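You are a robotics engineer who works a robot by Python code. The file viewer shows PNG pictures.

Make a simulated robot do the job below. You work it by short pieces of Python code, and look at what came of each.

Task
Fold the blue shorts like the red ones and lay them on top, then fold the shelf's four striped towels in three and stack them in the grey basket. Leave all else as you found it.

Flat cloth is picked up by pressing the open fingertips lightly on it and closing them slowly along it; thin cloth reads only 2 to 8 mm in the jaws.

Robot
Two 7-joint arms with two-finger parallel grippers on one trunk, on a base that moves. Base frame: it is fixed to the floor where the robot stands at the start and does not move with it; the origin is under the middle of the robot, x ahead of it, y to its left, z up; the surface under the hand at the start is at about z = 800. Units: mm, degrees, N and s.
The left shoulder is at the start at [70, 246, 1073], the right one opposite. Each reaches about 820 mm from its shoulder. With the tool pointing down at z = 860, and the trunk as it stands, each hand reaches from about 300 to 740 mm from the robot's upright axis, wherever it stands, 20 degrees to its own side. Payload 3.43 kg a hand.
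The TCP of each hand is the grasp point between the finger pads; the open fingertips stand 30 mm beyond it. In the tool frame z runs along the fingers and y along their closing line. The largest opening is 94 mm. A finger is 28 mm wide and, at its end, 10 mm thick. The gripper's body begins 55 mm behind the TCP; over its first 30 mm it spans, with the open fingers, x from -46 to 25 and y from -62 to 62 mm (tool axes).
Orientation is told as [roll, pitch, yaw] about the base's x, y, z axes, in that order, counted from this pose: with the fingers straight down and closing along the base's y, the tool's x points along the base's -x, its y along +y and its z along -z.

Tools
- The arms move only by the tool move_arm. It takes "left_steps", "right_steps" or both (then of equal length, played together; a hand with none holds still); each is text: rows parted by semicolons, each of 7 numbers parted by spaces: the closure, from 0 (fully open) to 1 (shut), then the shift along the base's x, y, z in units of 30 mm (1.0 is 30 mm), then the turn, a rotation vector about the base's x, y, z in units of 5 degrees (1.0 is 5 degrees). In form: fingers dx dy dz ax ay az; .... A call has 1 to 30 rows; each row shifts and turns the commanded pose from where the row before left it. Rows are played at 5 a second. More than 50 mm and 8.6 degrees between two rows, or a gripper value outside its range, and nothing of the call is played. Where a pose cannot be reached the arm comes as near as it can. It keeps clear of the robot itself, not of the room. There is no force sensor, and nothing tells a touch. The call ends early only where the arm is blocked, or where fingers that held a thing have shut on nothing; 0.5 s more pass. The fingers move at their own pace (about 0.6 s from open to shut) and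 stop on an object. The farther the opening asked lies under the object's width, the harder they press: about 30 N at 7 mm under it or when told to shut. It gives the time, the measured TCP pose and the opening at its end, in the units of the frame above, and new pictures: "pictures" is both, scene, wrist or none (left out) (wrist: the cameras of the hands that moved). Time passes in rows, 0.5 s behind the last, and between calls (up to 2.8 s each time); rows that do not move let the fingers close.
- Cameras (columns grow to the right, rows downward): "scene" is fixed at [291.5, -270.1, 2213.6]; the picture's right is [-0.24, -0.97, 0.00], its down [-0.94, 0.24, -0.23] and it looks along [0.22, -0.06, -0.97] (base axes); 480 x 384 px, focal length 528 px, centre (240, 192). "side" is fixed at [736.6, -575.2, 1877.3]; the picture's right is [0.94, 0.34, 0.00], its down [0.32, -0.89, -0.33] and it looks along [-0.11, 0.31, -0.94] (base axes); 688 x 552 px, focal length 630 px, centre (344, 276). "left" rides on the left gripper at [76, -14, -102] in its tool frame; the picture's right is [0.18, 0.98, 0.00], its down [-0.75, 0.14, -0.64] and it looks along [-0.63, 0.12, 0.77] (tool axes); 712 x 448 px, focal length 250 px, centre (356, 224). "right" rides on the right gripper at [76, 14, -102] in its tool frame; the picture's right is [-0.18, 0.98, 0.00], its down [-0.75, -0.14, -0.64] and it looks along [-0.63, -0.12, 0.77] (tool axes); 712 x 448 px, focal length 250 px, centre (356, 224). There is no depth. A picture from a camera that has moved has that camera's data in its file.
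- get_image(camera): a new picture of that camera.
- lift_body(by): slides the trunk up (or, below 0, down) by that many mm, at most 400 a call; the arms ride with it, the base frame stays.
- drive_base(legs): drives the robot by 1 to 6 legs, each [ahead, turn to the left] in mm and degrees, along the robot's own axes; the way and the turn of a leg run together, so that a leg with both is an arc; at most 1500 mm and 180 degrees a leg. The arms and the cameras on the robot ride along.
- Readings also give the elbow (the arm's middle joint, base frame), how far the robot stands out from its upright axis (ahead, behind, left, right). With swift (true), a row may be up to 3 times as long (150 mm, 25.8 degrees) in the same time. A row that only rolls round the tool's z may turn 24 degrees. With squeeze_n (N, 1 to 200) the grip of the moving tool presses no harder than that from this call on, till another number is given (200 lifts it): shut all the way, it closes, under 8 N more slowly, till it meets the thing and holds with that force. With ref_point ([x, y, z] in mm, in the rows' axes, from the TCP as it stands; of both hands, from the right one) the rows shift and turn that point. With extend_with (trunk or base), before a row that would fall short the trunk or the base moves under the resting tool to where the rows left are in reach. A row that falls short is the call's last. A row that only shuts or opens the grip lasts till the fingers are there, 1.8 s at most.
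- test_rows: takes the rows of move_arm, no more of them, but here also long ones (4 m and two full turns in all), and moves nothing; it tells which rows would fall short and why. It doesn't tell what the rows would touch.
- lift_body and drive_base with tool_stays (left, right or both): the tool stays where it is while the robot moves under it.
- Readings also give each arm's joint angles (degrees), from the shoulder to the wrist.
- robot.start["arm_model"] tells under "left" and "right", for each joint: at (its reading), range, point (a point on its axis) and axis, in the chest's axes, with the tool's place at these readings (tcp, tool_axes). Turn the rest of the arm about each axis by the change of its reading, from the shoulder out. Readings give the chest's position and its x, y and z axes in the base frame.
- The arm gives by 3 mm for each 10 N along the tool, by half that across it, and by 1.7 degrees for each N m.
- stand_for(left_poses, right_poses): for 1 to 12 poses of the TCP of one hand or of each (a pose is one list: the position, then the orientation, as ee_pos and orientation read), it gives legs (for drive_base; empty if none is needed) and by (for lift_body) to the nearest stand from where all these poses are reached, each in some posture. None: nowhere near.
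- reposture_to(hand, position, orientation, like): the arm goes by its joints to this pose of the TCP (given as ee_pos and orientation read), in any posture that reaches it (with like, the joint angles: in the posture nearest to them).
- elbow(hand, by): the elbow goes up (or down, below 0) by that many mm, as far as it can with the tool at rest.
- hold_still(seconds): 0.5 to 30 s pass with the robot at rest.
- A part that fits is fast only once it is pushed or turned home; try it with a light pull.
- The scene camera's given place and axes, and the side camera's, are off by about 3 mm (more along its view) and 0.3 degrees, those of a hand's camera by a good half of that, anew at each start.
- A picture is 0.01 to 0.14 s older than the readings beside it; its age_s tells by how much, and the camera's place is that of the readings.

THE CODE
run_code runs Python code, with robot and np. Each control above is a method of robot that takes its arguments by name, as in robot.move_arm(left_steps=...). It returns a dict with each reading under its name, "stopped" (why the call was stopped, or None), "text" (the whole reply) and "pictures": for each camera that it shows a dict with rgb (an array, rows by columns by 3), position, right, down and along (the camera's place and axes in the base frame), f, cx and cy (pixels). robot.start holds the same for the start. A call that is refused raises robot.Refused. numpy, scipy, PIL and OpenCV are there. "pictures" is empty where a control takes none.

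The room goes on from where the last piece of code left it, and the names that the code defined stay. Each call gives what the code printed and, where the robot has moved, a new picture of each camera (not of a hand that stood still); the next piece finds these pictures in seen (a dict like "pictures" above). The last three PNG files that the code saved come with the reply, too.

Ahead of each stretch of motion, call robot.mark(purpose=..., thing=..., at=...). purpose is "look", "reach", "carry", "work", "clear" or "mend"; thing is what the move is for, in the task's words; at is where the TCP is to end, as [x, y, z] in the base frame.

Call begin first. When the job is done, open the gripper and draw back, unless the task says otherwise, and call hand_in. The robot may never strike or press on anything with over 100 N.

Request:
begin()

```text
The code runs in /workdir/runs/start0.
time_s: 0.0
left_ee_pos: [550.6, 202.8, 966.4]
left_orientation: [0.0, 0.0, -0.1]
left_opening: 94.1
left_joint angles: [147.5, 0.6, 7.4, 88.4, 14.1, -69.8, 27.7]
left_elbow: [250.0, 245.0, 1301.0]
right_ee_pos: [368.4, -211.1, 953.2]
right_orientation: [-0.1, -0.2, 0.3]
right_opening: 94.1
right_joint angles: [151.7, 55.8, 39.4, 132.7, -37.7, -88.8, 84.5]
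right_elbow: [175.0, -475.0, 1219.0]
trunk travel left (down, up): [-653.0, 187.0]
robot x, y, heading: [-3.6, 1.6, 0.2]
stands out: [610.0, 270.0, 310.0, 550.0]
chest position: [0.2, -0.1, 1072.8]
chest axes: [[1.0, 0.0, -0.0002], [0.0, 1.0, 0.0001], [0.0002, -0.0001, 1.0]]
at 0 s; pictures: scene, right, left, side
```

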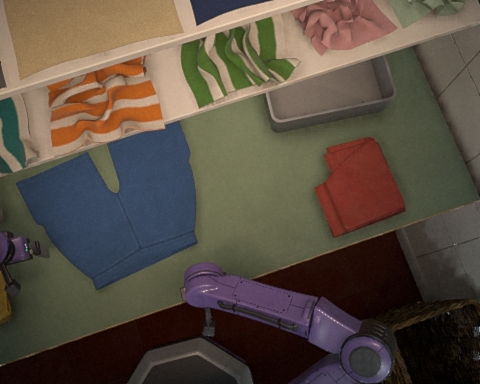

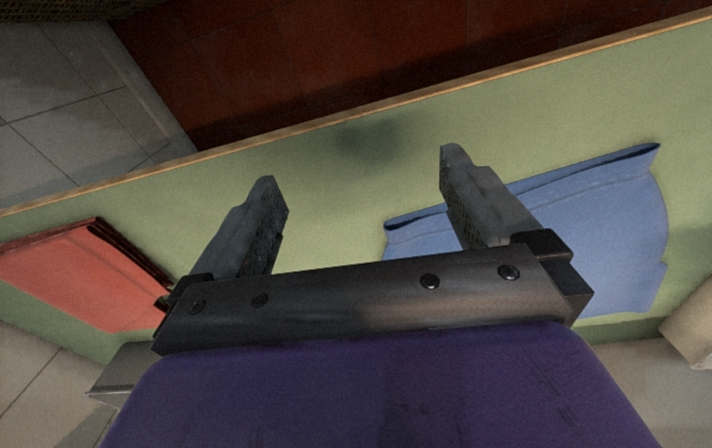

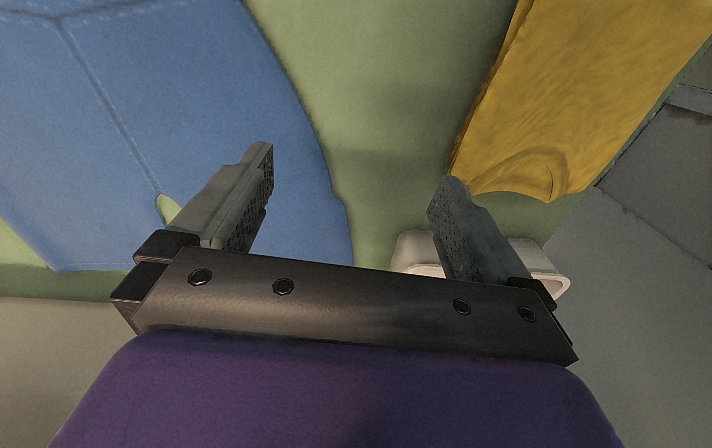

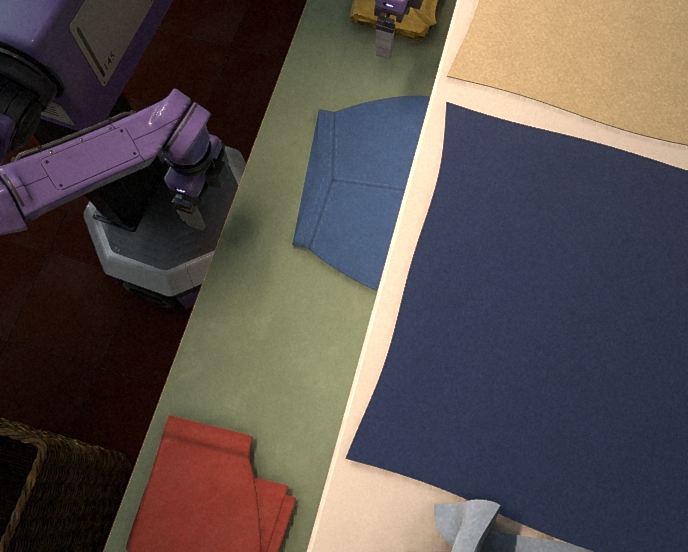

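```python
import numpy as np, cv2
from PIL import Image
print(robot.start.keys())
P=robot.start['pictures']
for k,v in P.items():
    print(k,{a:(b if a!='rgb' else b.shape) for a,b in v.items()})
def save(rgb,name,s=1,box=None):
    im=Image.fromarray(np.asarray(rgb).astype(np.uint8))
    if box: im=im.crop(box)
    im=im.resize((int(im.width*s),int(im.height*s)),Image.LANCZOS)
    im.save(name)
save(P['scene']['rgb'],'scene.png',3)
save(P['side']['rgb'],'side.png',2)
print(robot.start['arm_model'])
print(robot.start['text'])
```

```text
dict_keys(['stopped', 'text', 'time_s', 'left_ee_pos', 'left_orientation', 'left_opening', 'left_joint angles', 'left_elbow', 'right_ee_pos', 'right_orientation', 'right_opening', 'right_joint angles', 'right_elbow', 'trunk travel left (down, up)', 'robot x, y, heading', 'stands out', 'chest position', 'chest axes', 'pictures', 'arm_model'])
scene {'position': array([ 291.5, -270.1, 2213.6]), 'right': array([-0.2417, -0.9703,  0.    ]), 'down': array([-0.9448,  0.2354, -0.2279]), 'along': array([ 0.2212, -0.0551, -0.9737]), 'f': 527.5, 'cx': 240.0, 'cy': 192.0, 'age_s': 0.049, 'rgb': (384, 480, 3)}
right {'position': array([ 292.7, -197.3, 1056.6]), 'right': array([ 1.798e-01,  9.837e-01, -8.000e-04]), 'down': array([ 0.7518, -0.1369,  0.645 ]), 'along': array([ 0.6344, -0.1166, -0.7642]), 'f': 250.3, 'cx': 356.0, 'cy': 224.0, 'age_s': 0.034, 'rgb': (448, 712, 3)}
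left {'position': array([ 474.7,  188.6, 1068.3]), 'right': array([-1.829e-01,  9.831e-01, -3.000e-04]), 'down': array([0.754 , 0.1404, 0.6417]), 'along': array([ 0.6309,  0.1171, -0.767 ]), 'f': 250.3, 'cx': 356.0, 'cy': 224.0, 'age_s': 0.017, 'rgb': (448, 712, 3)}
side {'position': array([ 736.6, -575.2, 1877.3]), 'right': array([0.9402, 0.3405, 0.    ]), 'down': array([ 0.3214, -0.8875, -0.3302]), 'along': array([-0.1124,  0.3104, -0.9439]), 'f': 629.5, 'cx': 344.0, 'cy': 276.0, 'age_s': 0.033, 'rgb': (552, 688, 3)}
{'left': {'at': [147.48, 0.57, 7.37, 88.43, 14.08, -69.82, 27.74], 'range': [[-66.0, 170.0], [-23.0, 147.0], [-147.0, 147.0], [2.0, 144.0], [-164.0, 164.0], [-164.0, 164.0], [-172.0, 172.0]], 'point': [[69.8, 177.2, 0.1], [69.8, 246.4, 0.1], [116.5, 247.3, 73.3], [250.3, 245.5, 228.4], [356.6, 232.2, 199.4], [550.3, 203.1, 83.8], [550.3, 203.1, 28.8]], 'axis': [[0.0, -1.0, 0.0001], [-0.8433, 0.0001, 0.5374], [-0.5374, -0.0101, -0.8433], [0.1029, 0.9917, -0.0774], [-0.8515, 0.1281, 0.5085], [-0.404, -0.766, 0.5], [-0.0004, 0.0, 1.0]], 'slides': [False, False, False, False, False, False, False], 'tcp': [550.4, 203.1, -106.2], 'tool_axes': [[-1.0, 0.001, -0.0004], [0.001, 1.0, 0.0], [0.0004, 0.0, -1.0]]}, 'right': {'at': [151.72, 55.79, 39.4, 132.65, -37.73, -88.79, 84.47], 'range': [[-66.0, 170.0], [-23.0, 147.0], [-147.0, 147.0], [2.0, 144.0], [-164.0, 164.0], [-164.0, 164.0], [-172.0, 172.0]], 'point': [[69.8, -177.0, 0.1], [69.8, -246.2, 0.1], [93.0, -318.0, 43.1], [174.5, -475.0, 146.4], [252.8, -397.8, 130.8], [367.2, -210.7, 70.6], [367.5, -210.7, 15.6]], 'axis': [[0.0, -1.0, 0.0001], [0.8808, -0.0001, -0.4736], [0.2663, -0.8269, 0.4953], [-0.2565, 0.4345, 0.8634], [0.503, 0.8228, -0.2647], [0.8646, -0.0802, -0.4961], [0.0046, -0.0012, -1.0]], 'slides':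 [False, False, False, False, False, False, False], 'tcp': [368.1, -210.9, -119.4], 'tool_axes': [[-1.0, -0.0044, -0.0046], [-0.0044, 1.0, -0.0012], [0.0046, -0.0012, -1.0]]}}
time_s: 0.0
left_ee_pos: [550.6, 202.8, 966.4]
left_orientation: [0.0, 0.0, -0.1]
left_opening: 94.1
left_joint angles: [147.5, 0.6, 7.4, 88.4, 14.1, -69.8, 27.7]
left_elbow: [250.0, 245.0, 1301.0]
right_ee_pos: [368.4, -211.1, 953.2]
right_orientation: [-0.1, -0.2, 0.3]
right_opening: 94.1
right_joint angles: [151.7, 55.8, 39.4, 132.7, -37.7, -88.8, 84.5]
right_elbow: [175.0, -475.0, 1219.0]
trunk travel left (down, up): [-653.0, 187.0]
robot x, y, heading: [-3.6, 1.6, 0.2]
stands out: [610.0, 270.0, 310.0, 550.0]
chest position: [0.2, -0.1, 1072.8]
chest axes: [[1.0, 0.0, -0.0002], [0.0, 1.0, 0.0001], [0.0002, -0.0001, 1.0]]
at 0 s; pictures: scene.png, side.png
```

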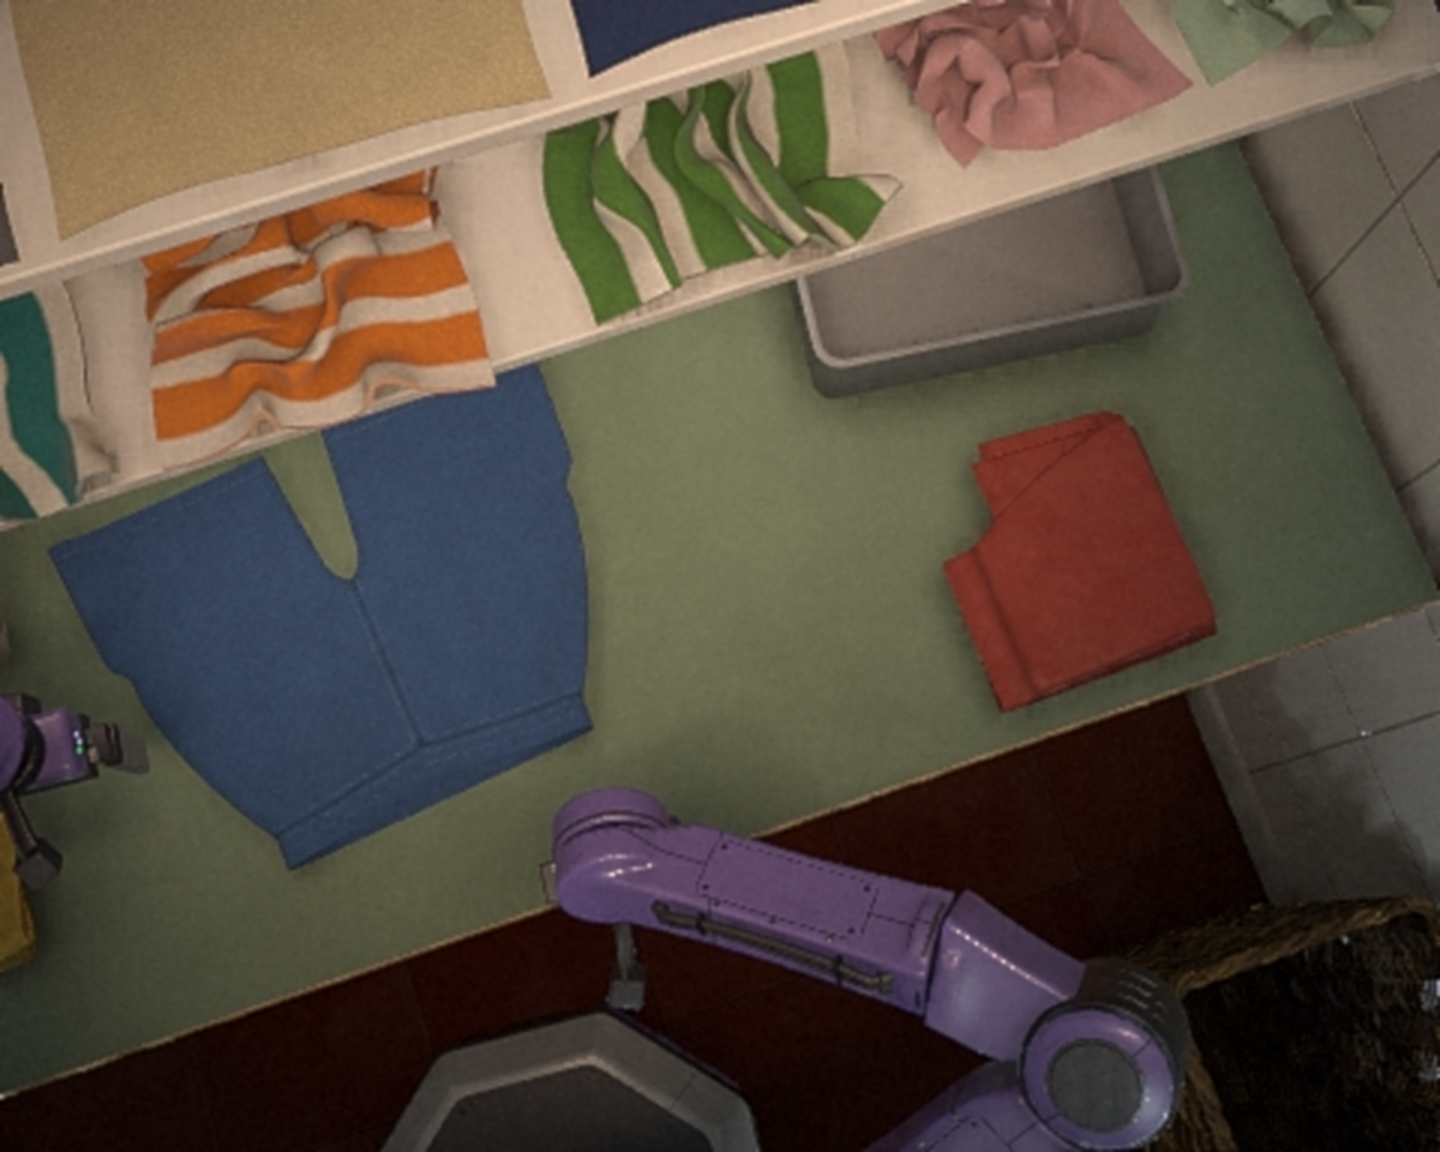

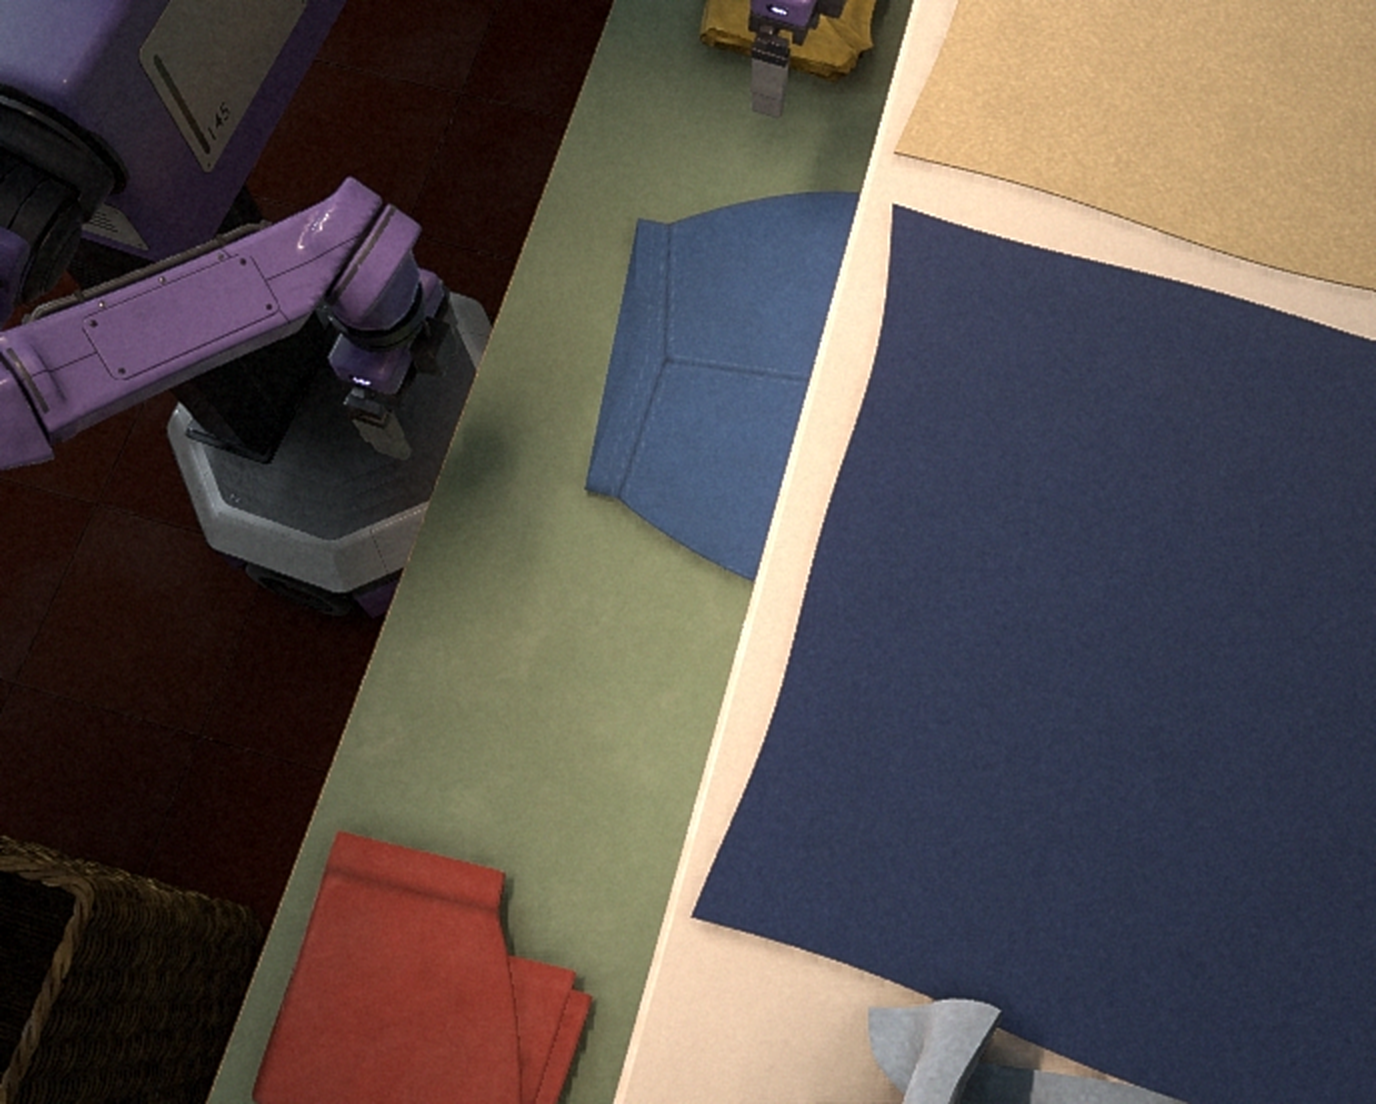

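```python
from PIL import ImageDraw
def ray(c,u,v):
    d=np.array(c['along'])+np.array(c['right'])*(u-c['cx'])/c['f']+np.array(c['down'])*(v-c['cy'])/c['f']
    return np.array(c['position'],float),d
def onz(c,u,v,z):
    p,d=ray(c,u,v); return p+d*(z-p[2])/d[2]
def proj(c,X):
    X=np.asarray(X,float)-np.array(c['position'])
    w=X@np.array(c['along'])
    return np.stack([c['cx']+c['f']*(X@np.array(c['right']))/w, c['cy']+c['f']*(X@np.array(c['down']))/w],-1)
def tri(*obs):
    A=np.zeros((3,3));b=np.zeros(3);R=[]
    for c,u,v in obs:
        p,d=ray(c,u,v);d=d/np.linalg.norm(d);M=np.eye(3)-np.outer(d,d);A+=M;b+=M@p;R.append((p,M))
    X=np.linalg.solve(A,b)
    return X.round(1),[round(float(np.linalg.norm(M@(X-p))),1) for p,M in R]
def ortho(c,z,xr,yr,s=1.5,name=None,grid=50,gain=1.0,pts=None):
    # top view: up = +x, left = +y
    H=int((xr[1]-xr[0])*s);W=int((yr[1]-yr[0])*s)
    xs=xr[1]-(np.arange(H)+.5)/s; ys=yr[1]-(np.arange(W)+.5)/s
    X=np.stack([np.repeat(xs[:,None],W,1),np.repeat(ys[None],H,0),np.full((H,W),z)],-1)
    uv=proj(c,X).astype(np.float32)
    w=(X-np.array(c['position']))@np.array(c['along'])
    uv[w<1]=-10
    im=cv2.remap(np.asarray(c['rgb']).astype(np.uint8),uv[...,0]-0.5,uv[...,1]-0.5,cv2.INTER_CUBIC)
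    im=np.clip(im*float(gain),0,255).astype(np.uint8)
    I=Image.fromarray(im)
    if grid:
        d=ImageDraw.Draw(I,'RGBA')
        for x in range(int(np.ceil(xr[0]/grid)*grid),int(xr[1])+1,grid):
            r=(xr[1]-x)*s; d.line([(0,r),(W,r)],fill=(255,255,255,70 if x%100==0 else 35)); d.text((2,r-11),str(x),fill=(255,255,0,255))
        for y in range(int(np.ceil(yr[0]/grid)*grid),int(yr[1])+1,grid):
            r=(yr[1]-y)*s; d.line([(r,0),(r,H)],fill=(255,255,255,70 if y%100==0 else 35)); d.text((r+2,2),str(y),fill=(255,255,0,255))
    if pts is not None:
        d=ImageDraw.Draw(I,'RGBA')
        for p in pts:
            a=(yr[1]-p[1])*s;b=(xr[1]-p[0])*s
            d.ellipse([a-3,b-3,a+3,b+3],outline=(255,0,255,255))
    if name: I.save(name)
    return I
sc=P['scene'];sd=P['side']
print('waist L',tri((sc,292/3,868/3),(sd,638/2,219/2)))
print('waist R',tri((sc,592/3,729/3),(sd,586/2,490/2)))
print('seam',tri((sc,420/3,745/3),(sd,667/2,361/2)))
print('red',tri((sc,1004/3,711/3),(sd,339/2,832/2)),tri((sc,945/3,564/3),(sd,504/2,872/2)),tri((sc,1215/3,630/3),(sd,254/2,1095/2)))
print('navy corner',tri((sc,590/3,77/3),(sd,892/2,205/2)))
print('tan corner',tri((sc,550/3,97/3),(sd,895/2,153/2)))
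ortho(sc,800,(250,1050),(-1000,400),1.1,'o1.png',gain=1.3)
ortho(sd,800,(250,1050),(-1000,400),1.1,'o2.png')
```

```text
waist L (array([446.8,  74.6, 826.4]), [2.9, 2.9])
waist R (array([ 502.1, -204. ,  818.3]), [1.9, 1.9])
seam (array([525.4, -53.2, 813.4]), [1.2, 1.2])
red (array([ 427.3, -558. ,  837.5]), [2.1, 2.1]) (array([ 566.2, -542.2,  844.6]), [2.7, 2.7]) (array([ 451. , -758.5,  839.9]), [2.3, 2.3])
navy corner (array([ 715.2, -309. , 1504.9]), [0.2, 0.2])
tan corner (array([ 709.9, -287.3, 1504. ]), [0.2, 0.2])
at 0 s; pictures: o1.png, o2.png
```

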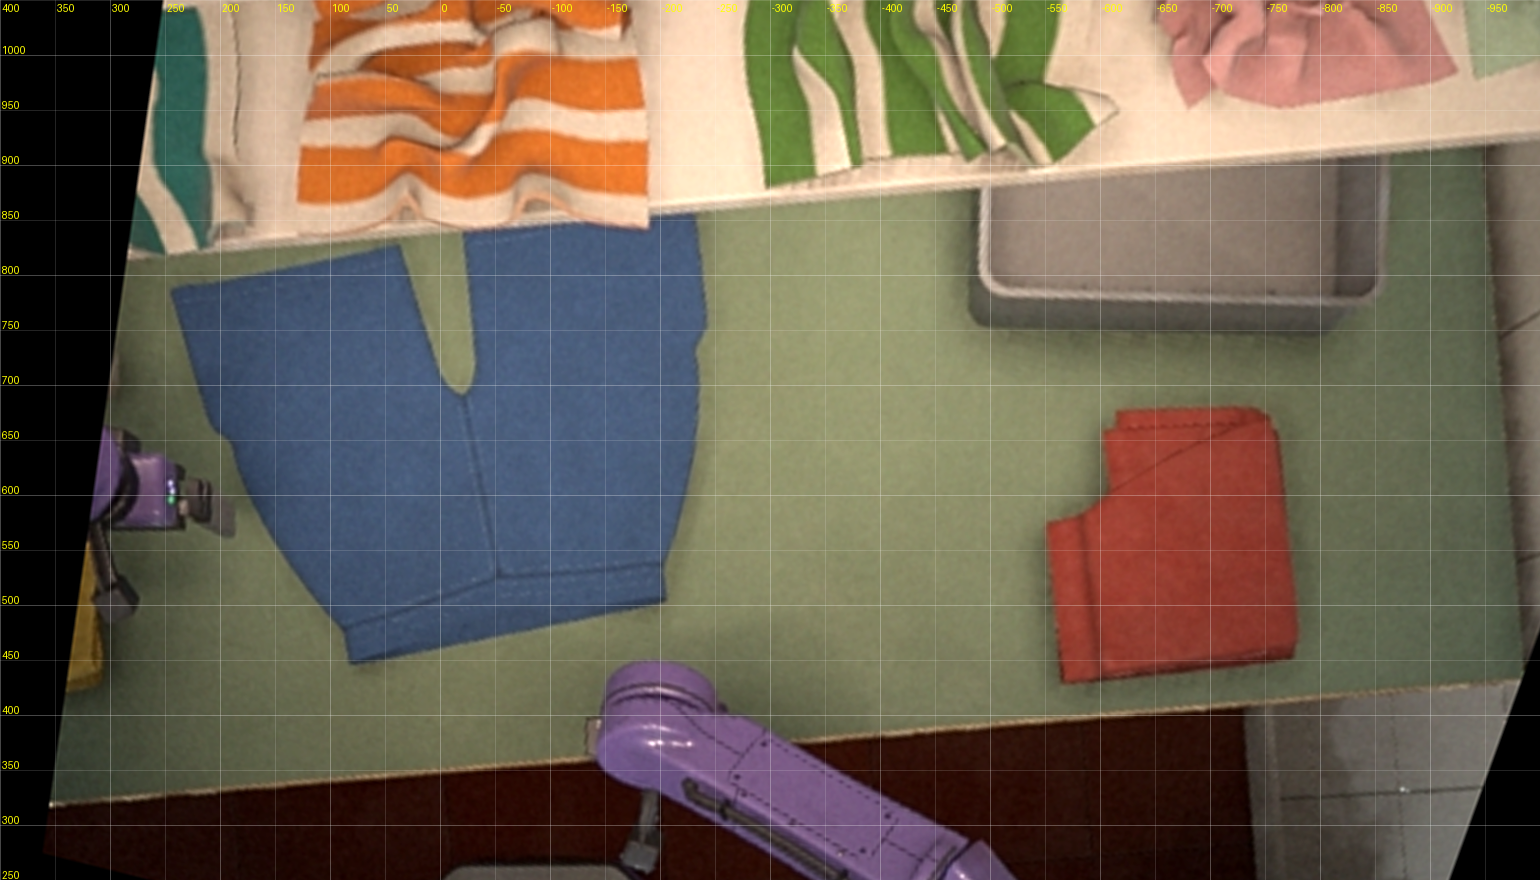

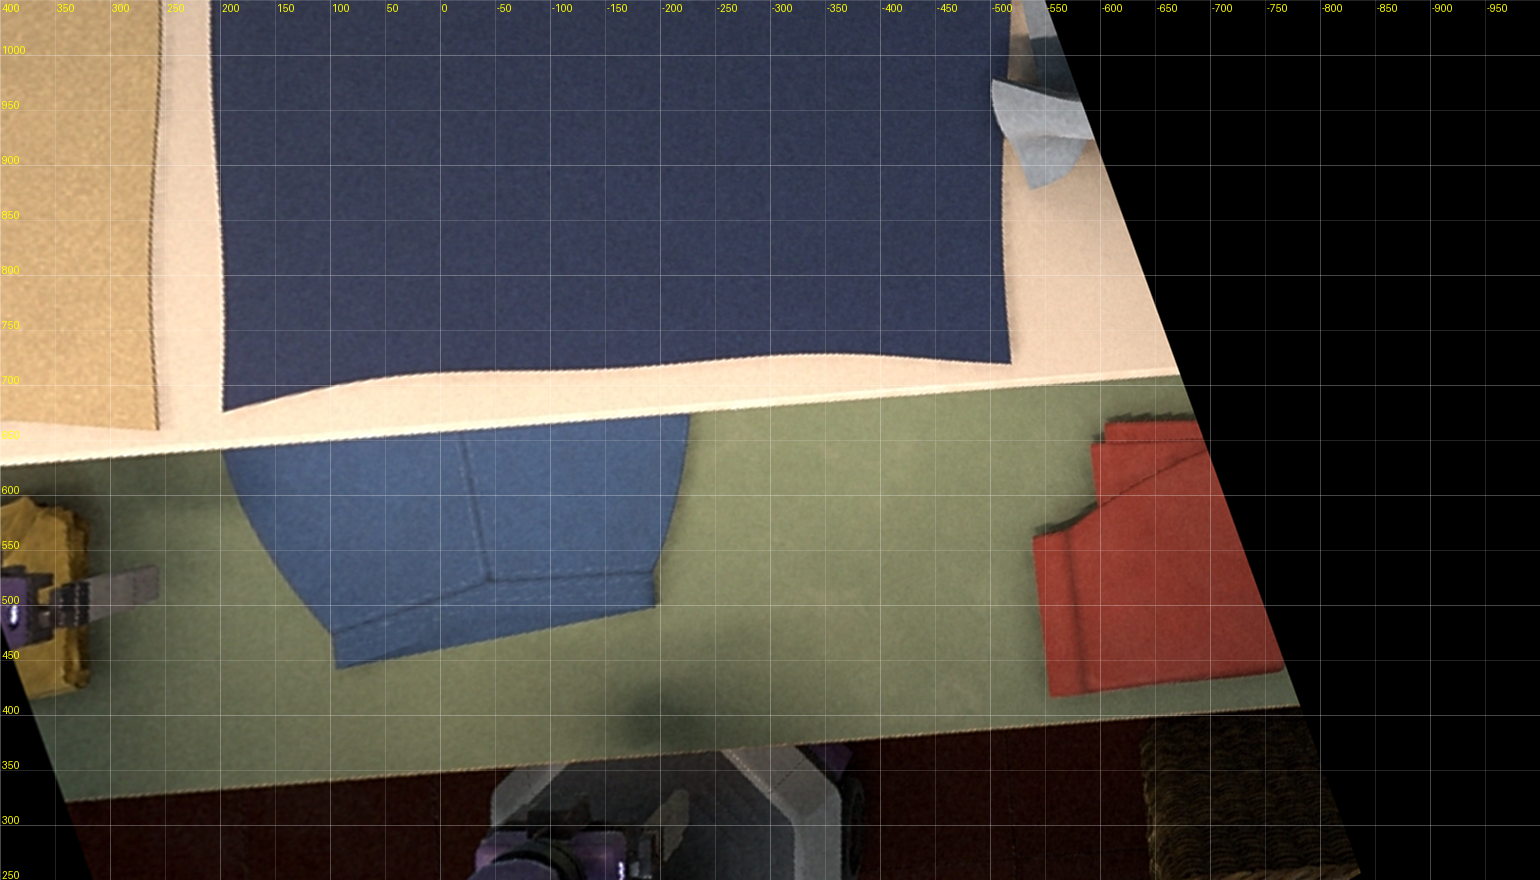

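```python
for z in (1490,1500):
    print('side top edge',z,onz(sd,912/2,0,z).round(),onz(sd,615/2,1104/2,z).round())
    print('scene top edge',z,onz(sc,0,297/3,z).round(),onz(sc,1000/3,0,z).round())
for z in (1100,1150,1200,1250):
    print('lower edge',z,onz(sc,0,528/3,z).round(),onz(sc,1440/3,73/3,z).round())
print('table edge',onz(sc,0,1097/3,800).round(),onz(sc,1440/3,603/3,800).round(), onz(sd,612/2,0,800).round(),onz(sd,207/2,1104/2,800).round())
ims=[robot.get_image(camera='scene') for i in range(1)]
print(ims[0].keys(), ims[0]['time_s'] if 'time_s' in ims[0] else None)
save(P['right']['rgb'],'a.png',5,(0,190,220,400))
save(P['side']['rgb'],'b.png',5,(100,390,330,552))
save(P['scene']['rgb'],'c.png',7,(290,110,430,250))
```

```text
side top edge 1490 [ 695. -207. 1490.] [ 727. -610. 1490.]
scene top edge 1490 [ 677.   -3. 1490.] [ 716. -524. 1490.]
side top edge 1500 [ 696. -216. 1500.] [ 728. -609. 1500.]
scene top edge 1500 [ 672.   -6. 1500.] [ 710. -520. 1500.]
lower edge 1100 [ 706.  167. 1100.] [ 800. -976. 1100.]
lower edge 1150 [ 687.  147. 1150.] [ 777. -944. 1150.]
lower edge 1200 [ 669.  127. 1200.] [ 754. -913. 1200.]
lower edge 1250 [ 650.  108. 1250.] [ 732. -881. 1250.]
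table edge [319. 355. 800.] [ 429. -982.  800.] [319. 340. 800.] [ 409. -782.  800.]
dict_keys(['stopped', 'text', 'taken', 'pictures']) None
at 0 s; pictures: a.png, b.png, c.png
```

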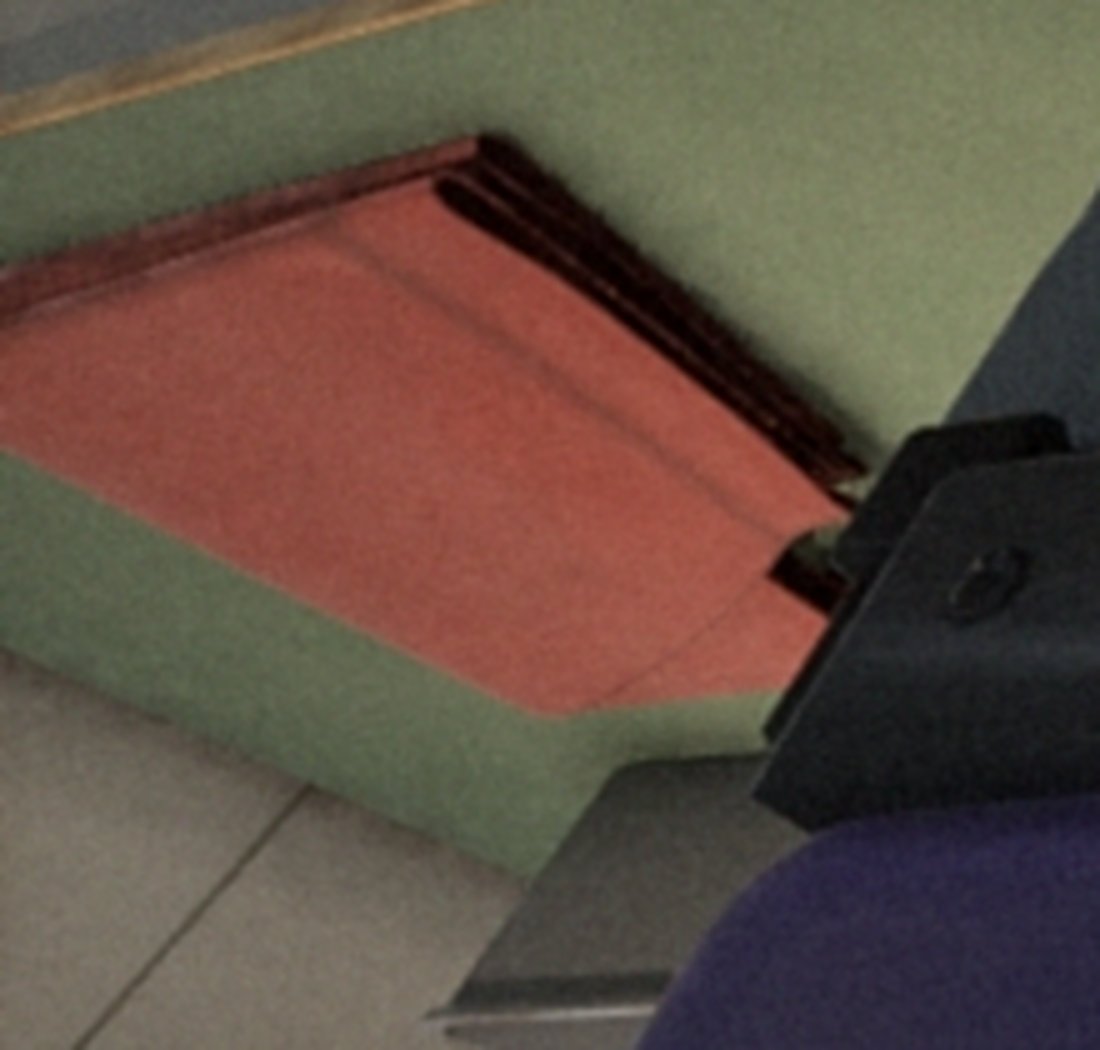

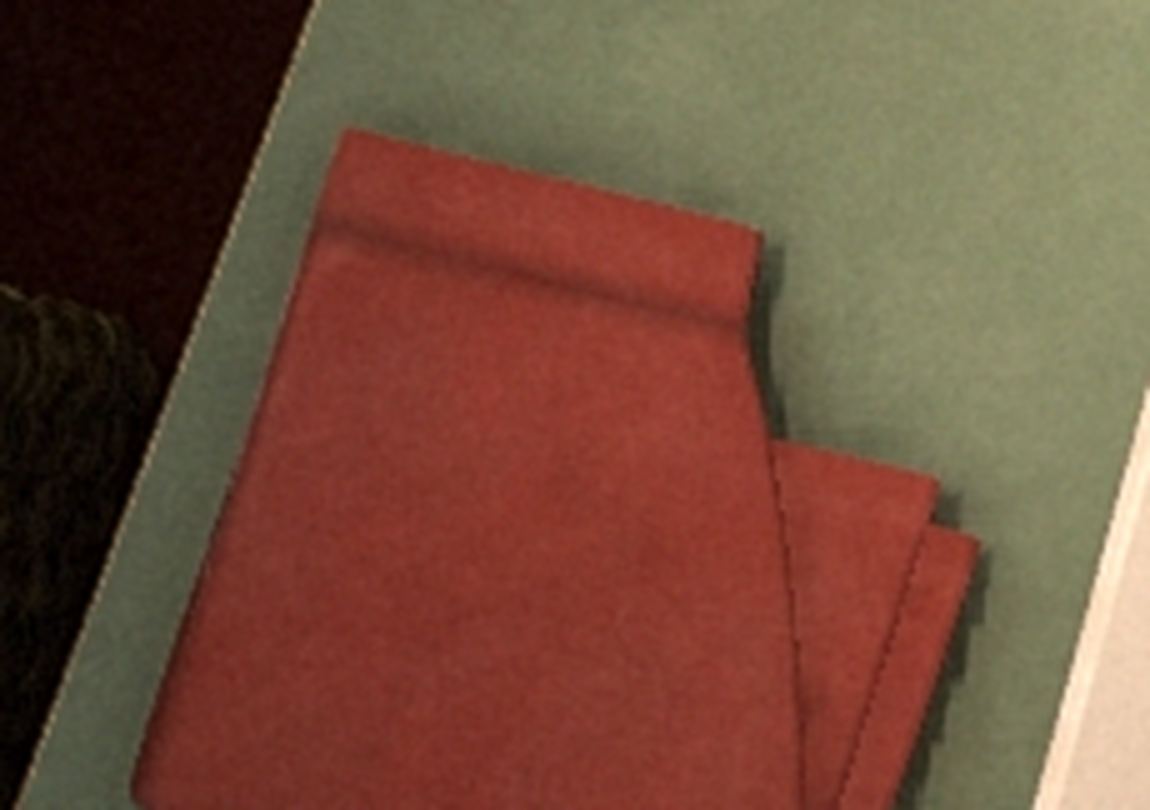

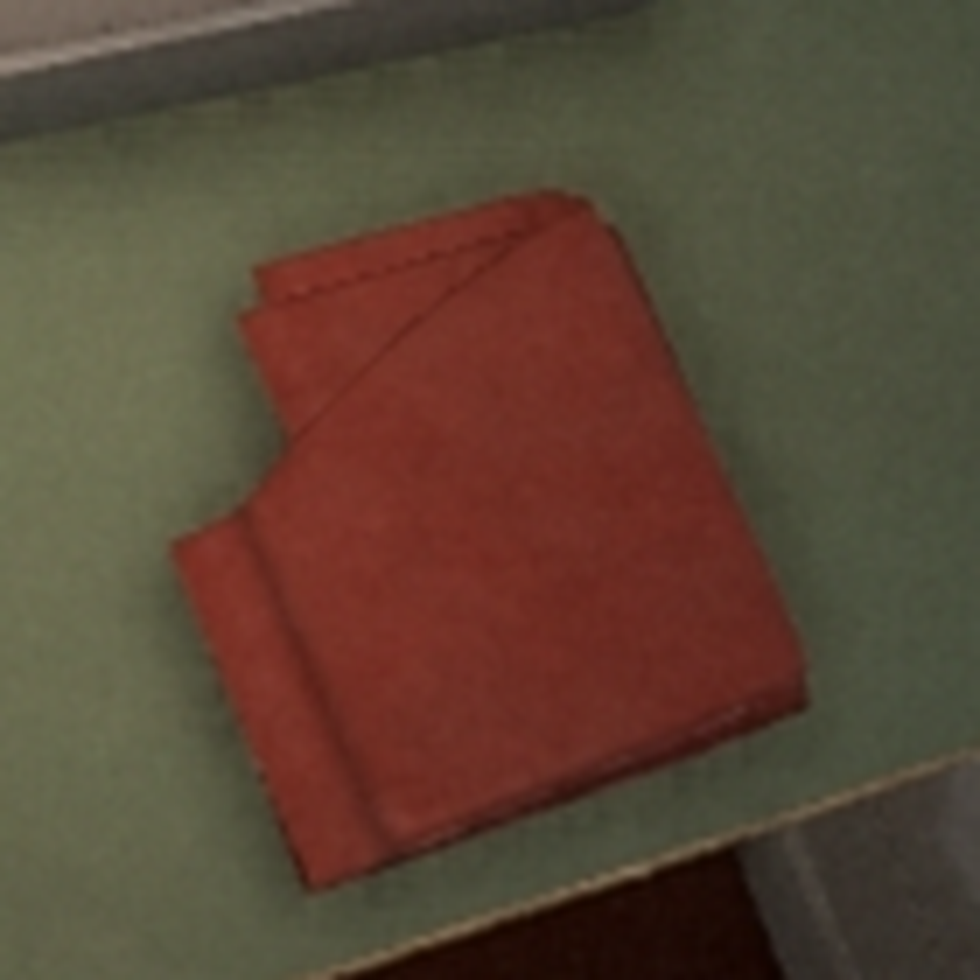

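```python
import time
def avg(cam,n=6):
    L=[robot.get_image(camera=cam)['pictures'][cam] for i in range(n)]
    c=dict(L[0]); c['rgb']=np.mean([l['rgb'].astype(float) for l in L],0).round().astype(np.uint8); return c
def gam(rgb,g=0.55): return (255*(np.asarray(rgb)/255.)**g).astype(np.uint8)
sc=avg('scene');sd=avg('side');rc=avg('right');lc=avg('left')
sc0,sd0,rc0,lc0=sc,sd,rc,lc
save(gam(rc['rgb']),'a.png',2.2)
save(gam(lc['rgb'],0.8),'b.png',2.2)
save(gam(sd['rgb']),'c.png',2.2,(0,0,400,552))
```

```text
at 0 s; pictures: a.png, b.png, c.png
```

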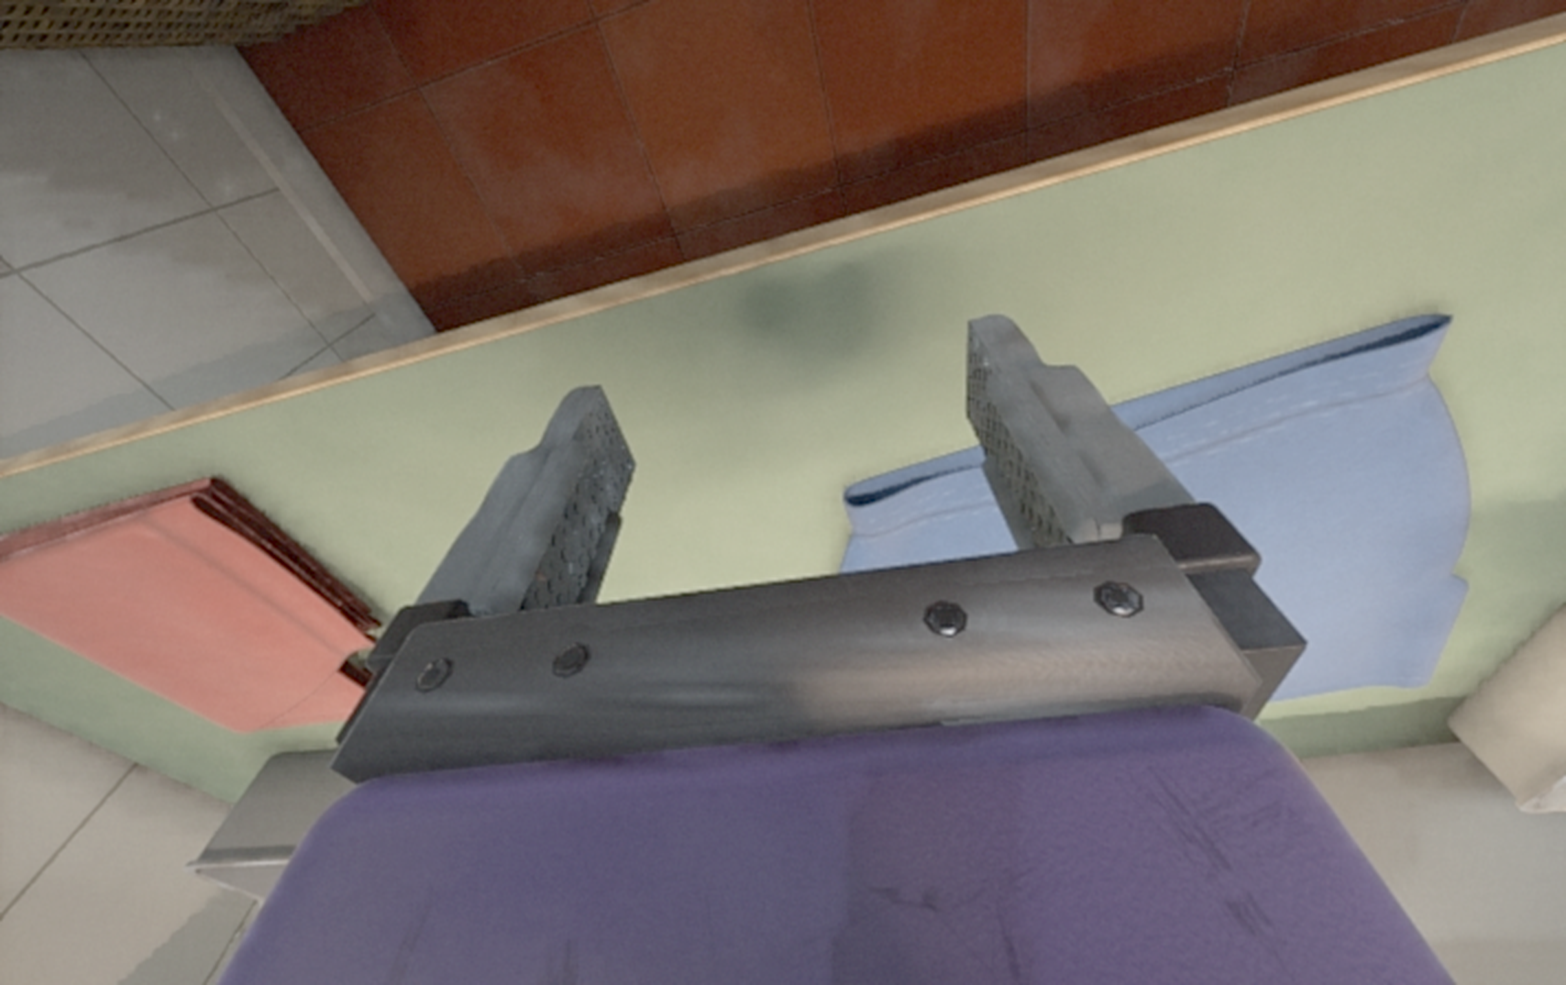

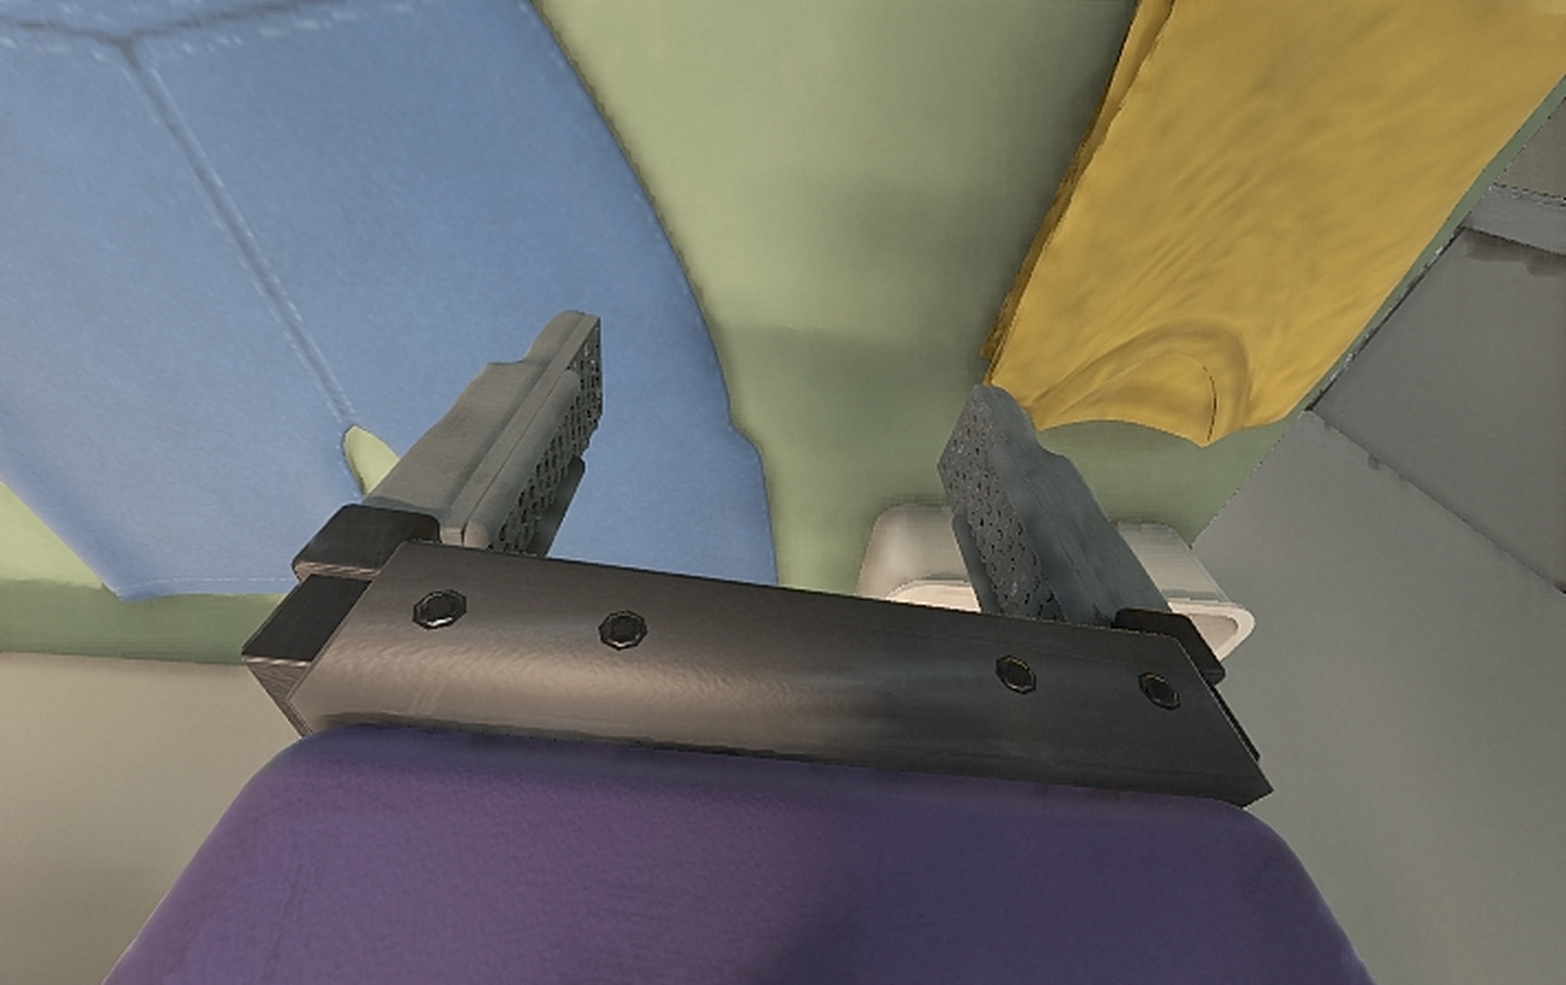

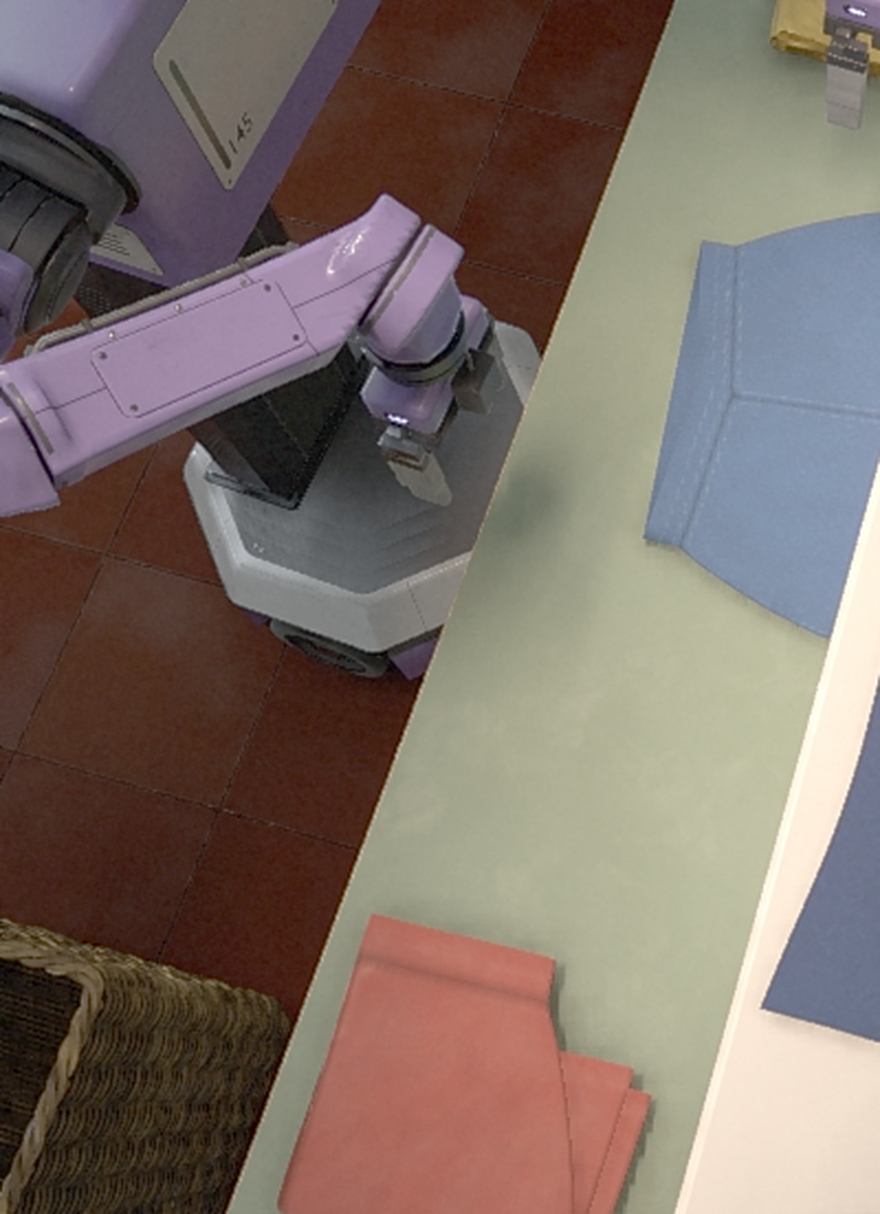

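```python
k=2.2
print('crotch',tri((sc,350/3,579/3),(lc,354/k,425/k)))
print('seam T',tri((sc,420/3,745/3),(lc,128/k,43/k),(sd,667/2,361/2)))
print('notch L',tri((sc,128/3,677/3),(lc,733/k,428/k),(rc,1450/k,574/k)))
print('waist L',tri((sc,292/3,868/3),(rc,1451/k,317/k),(sd,638/2,219/2)))
print('waist R',tri((sc,592/3,729/3),(rc,845/k,497/k),(sd,586/2,490/2)))
print('hem L out',tri((sc,49/3,549/3),(rc,1428/k,685/k)))
print('hem R out', onz(lc,120/k,597/k,805))
print('red corner',tri((sc,1004/3,711/3),(rc,190/k,497/k),(sd,339/2,832/2)))
print('table edge rc',[onz(rc,u/k,v/k,800).round() for u,v in [(0,478),(800,262),(1566,45)]])
print('table back',[onz(lc,u/k,v/k,800).round() for u,v in [(0,653),(240,665)]],[onz(rc,u/k,v/k,800).round() for u,v in [(1300,757),(1460,742)]])
print('table left',[onz(lc,u/k,v/k,800).round() for u,v in [(1566,75),(1310,410),(1195,545)]])
print('table right',[onz(rc,u/k,v/k,800).round() for u,v in [(0,705),(232,802)]],[onz(sc,u/3,v/3,800).round() for u,v in [(1240,140),(1440,590)]])
print('white basket',[onz(lc,u/k,v/k,800).round() for u,v in [(880,510),(1170,525)]])
print('yellow',[onz(lc,u/k,v/k,805).round() for u,v in [(980,352),(1135,0),(1205,447),(1300,410)]])
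print('wicker base corner',onz(sd,290/k,1010/k,0),onz(rc,240/k,45/k,0),onz(rc,370/k,0,0))
for z in (400,500,600): print('wicker rim',z,onz(sd,100/k,985/k,z).round(),onz(sd,0,935/k,z).round(),onz(sd,5/k,1205/k,z).round(),onz(sc,1140/3,965/3,z).round(),onz(sc,1420/3,905/3,z).round(),onz(sc,1220/3,1150/3,z).round())
print('basket rim corner',tri((sc,1180/3,292/3),(rc,190/k,866/k)))
print('basket bottom',onz(sc,825/3,397/3,800),onz(sc,1148/3,332/3,800),onz(rc,272/k,755/k,800))
for z in (880,900,920): print('rim',z,[onz(sc,u/3,v/3,z).round() for u,v in [(828,366),(1180,292),(800,280),(1156,170)]])
for x in (100,120,140):
    for u,v in [(198,290),(380,0),(160,283)]:
        p,d=ray(sd,u/k,v/k); print(x,(p+d*(x-p[0])/d[0]).round(),end=' ')
    print()
```

```text
crotch (array([690.3, -21.1, 801.9]), [1.1, 1.1])
seam T (array([524.3, -50.5, 805.2]), [2.8, 2.2, 2.1])
notch L (array([648. , 190.9, 808.7]), [2.0, 1.4, 1.1])
waist L (array([445.3,  78.1, 818.2]), [3.6, 2.0, 3.7])
waist R (array([ 502.1, -202.1,  815.4]), [3.3, 2.5, 0.9])
hem L out (array([779.9, 236.7, 819.1]), [0.3, 0.3])
hem R out [ 880.27656867 -235.95006288  805.        ]
red corner (array([ 427.2, -558.2,  826.5]), [3.9, 2.8, 3.0])
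table edge rc [array([ 411., -694.,  800.]), array([ 373., -205.,  800.]), array([348.,  80., 800.])]
table back [array([ 988., -385.,  800.]), array([ 971., -195.,  800.])] [array([948., 220., 800.]), array([941., 361., 800.])]
table left [array([432., 490., 800.]), array([581., 511., 800.]), array([690., 517., 800.])]
table right [array([ 626., -980.,  800.]), array([ 853., -951.,  800.])] [array([ 915., -951.,  800.]), array([ 441., -986.,  800.])]
white basket [array([698., 294., 800.]), array([676., 489., 800.])]
yellow [array([580., 311., 805.]), array([443., 310., 805.]), array([612., 464., 805.]), array([580., 499., 805.])]
wicker base corner [ 130.36266972 -688.02666673    0.        ] [ 166.08767504 -997.70695719    0.        ] [ 156.1183145  -774.30940978    0.        ]
wicker rim 400 [  64. -708.  400.] [ -59. -699.  400.] [  78. -925.  400.] [ 159. -719.  400.] [  146. -1043.   400.] [ -48. -744.  400.]
wicker rim 500 [ 110. -699.  500.] [  -5. -691.  500.] [ 123. -902.  500.] [ 166. -694.  500.] [  154. -1001.   500.] [ -29. -718.  500.]
wicker rim 600 [ 155. -690.  600.] [  49. -682.  600.] [ 168. -878.  600.] [ 174. -669.  600.] [ 162. -958.  600.] [ -11. -692.  600.]
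basket rim corner (array([ 743.9, -802.9,  901.2]), [1.8, 1.8])
basket bottom [ 756.82068836 -487.98341847  800.        ] [ 745.60830352 -803.00241748  800.        ] [ 756.85854577 -813.01969598  800.        ]
rim 880 [array([ 758., -486.,  880.]), array([ 750., -813.,  880.]), array([ 844., -482.,  880.]), array([ 870., -828.,  880.])]
rim 900 [array([ 751., -483.,  900.]), array([ 743., -804.,  900.]), array([ 836., -479.,  900.]), array([ 861., -820.,  900.])]
rim 920 [array([ 744., -479.,  920.]), array([ 736., -796.,  920.]), array([ 827., -476.,  920.]), array([ 853., -811.,  920.])]
100 [ 100. -152.  900.] 100 [100. 184. 878.] 100 [ 100. -176.  947.] 
120 [ 120. -165.  930.] 120 [120. 160. 909.] 120 [ 120. -189.  976.] 
140 [ 140. -178.  961.] 140 [140. 136. 941.] 140 [ 140. -201. 1005.]
at 0 s; pictures: none, as the robot has not moved
```

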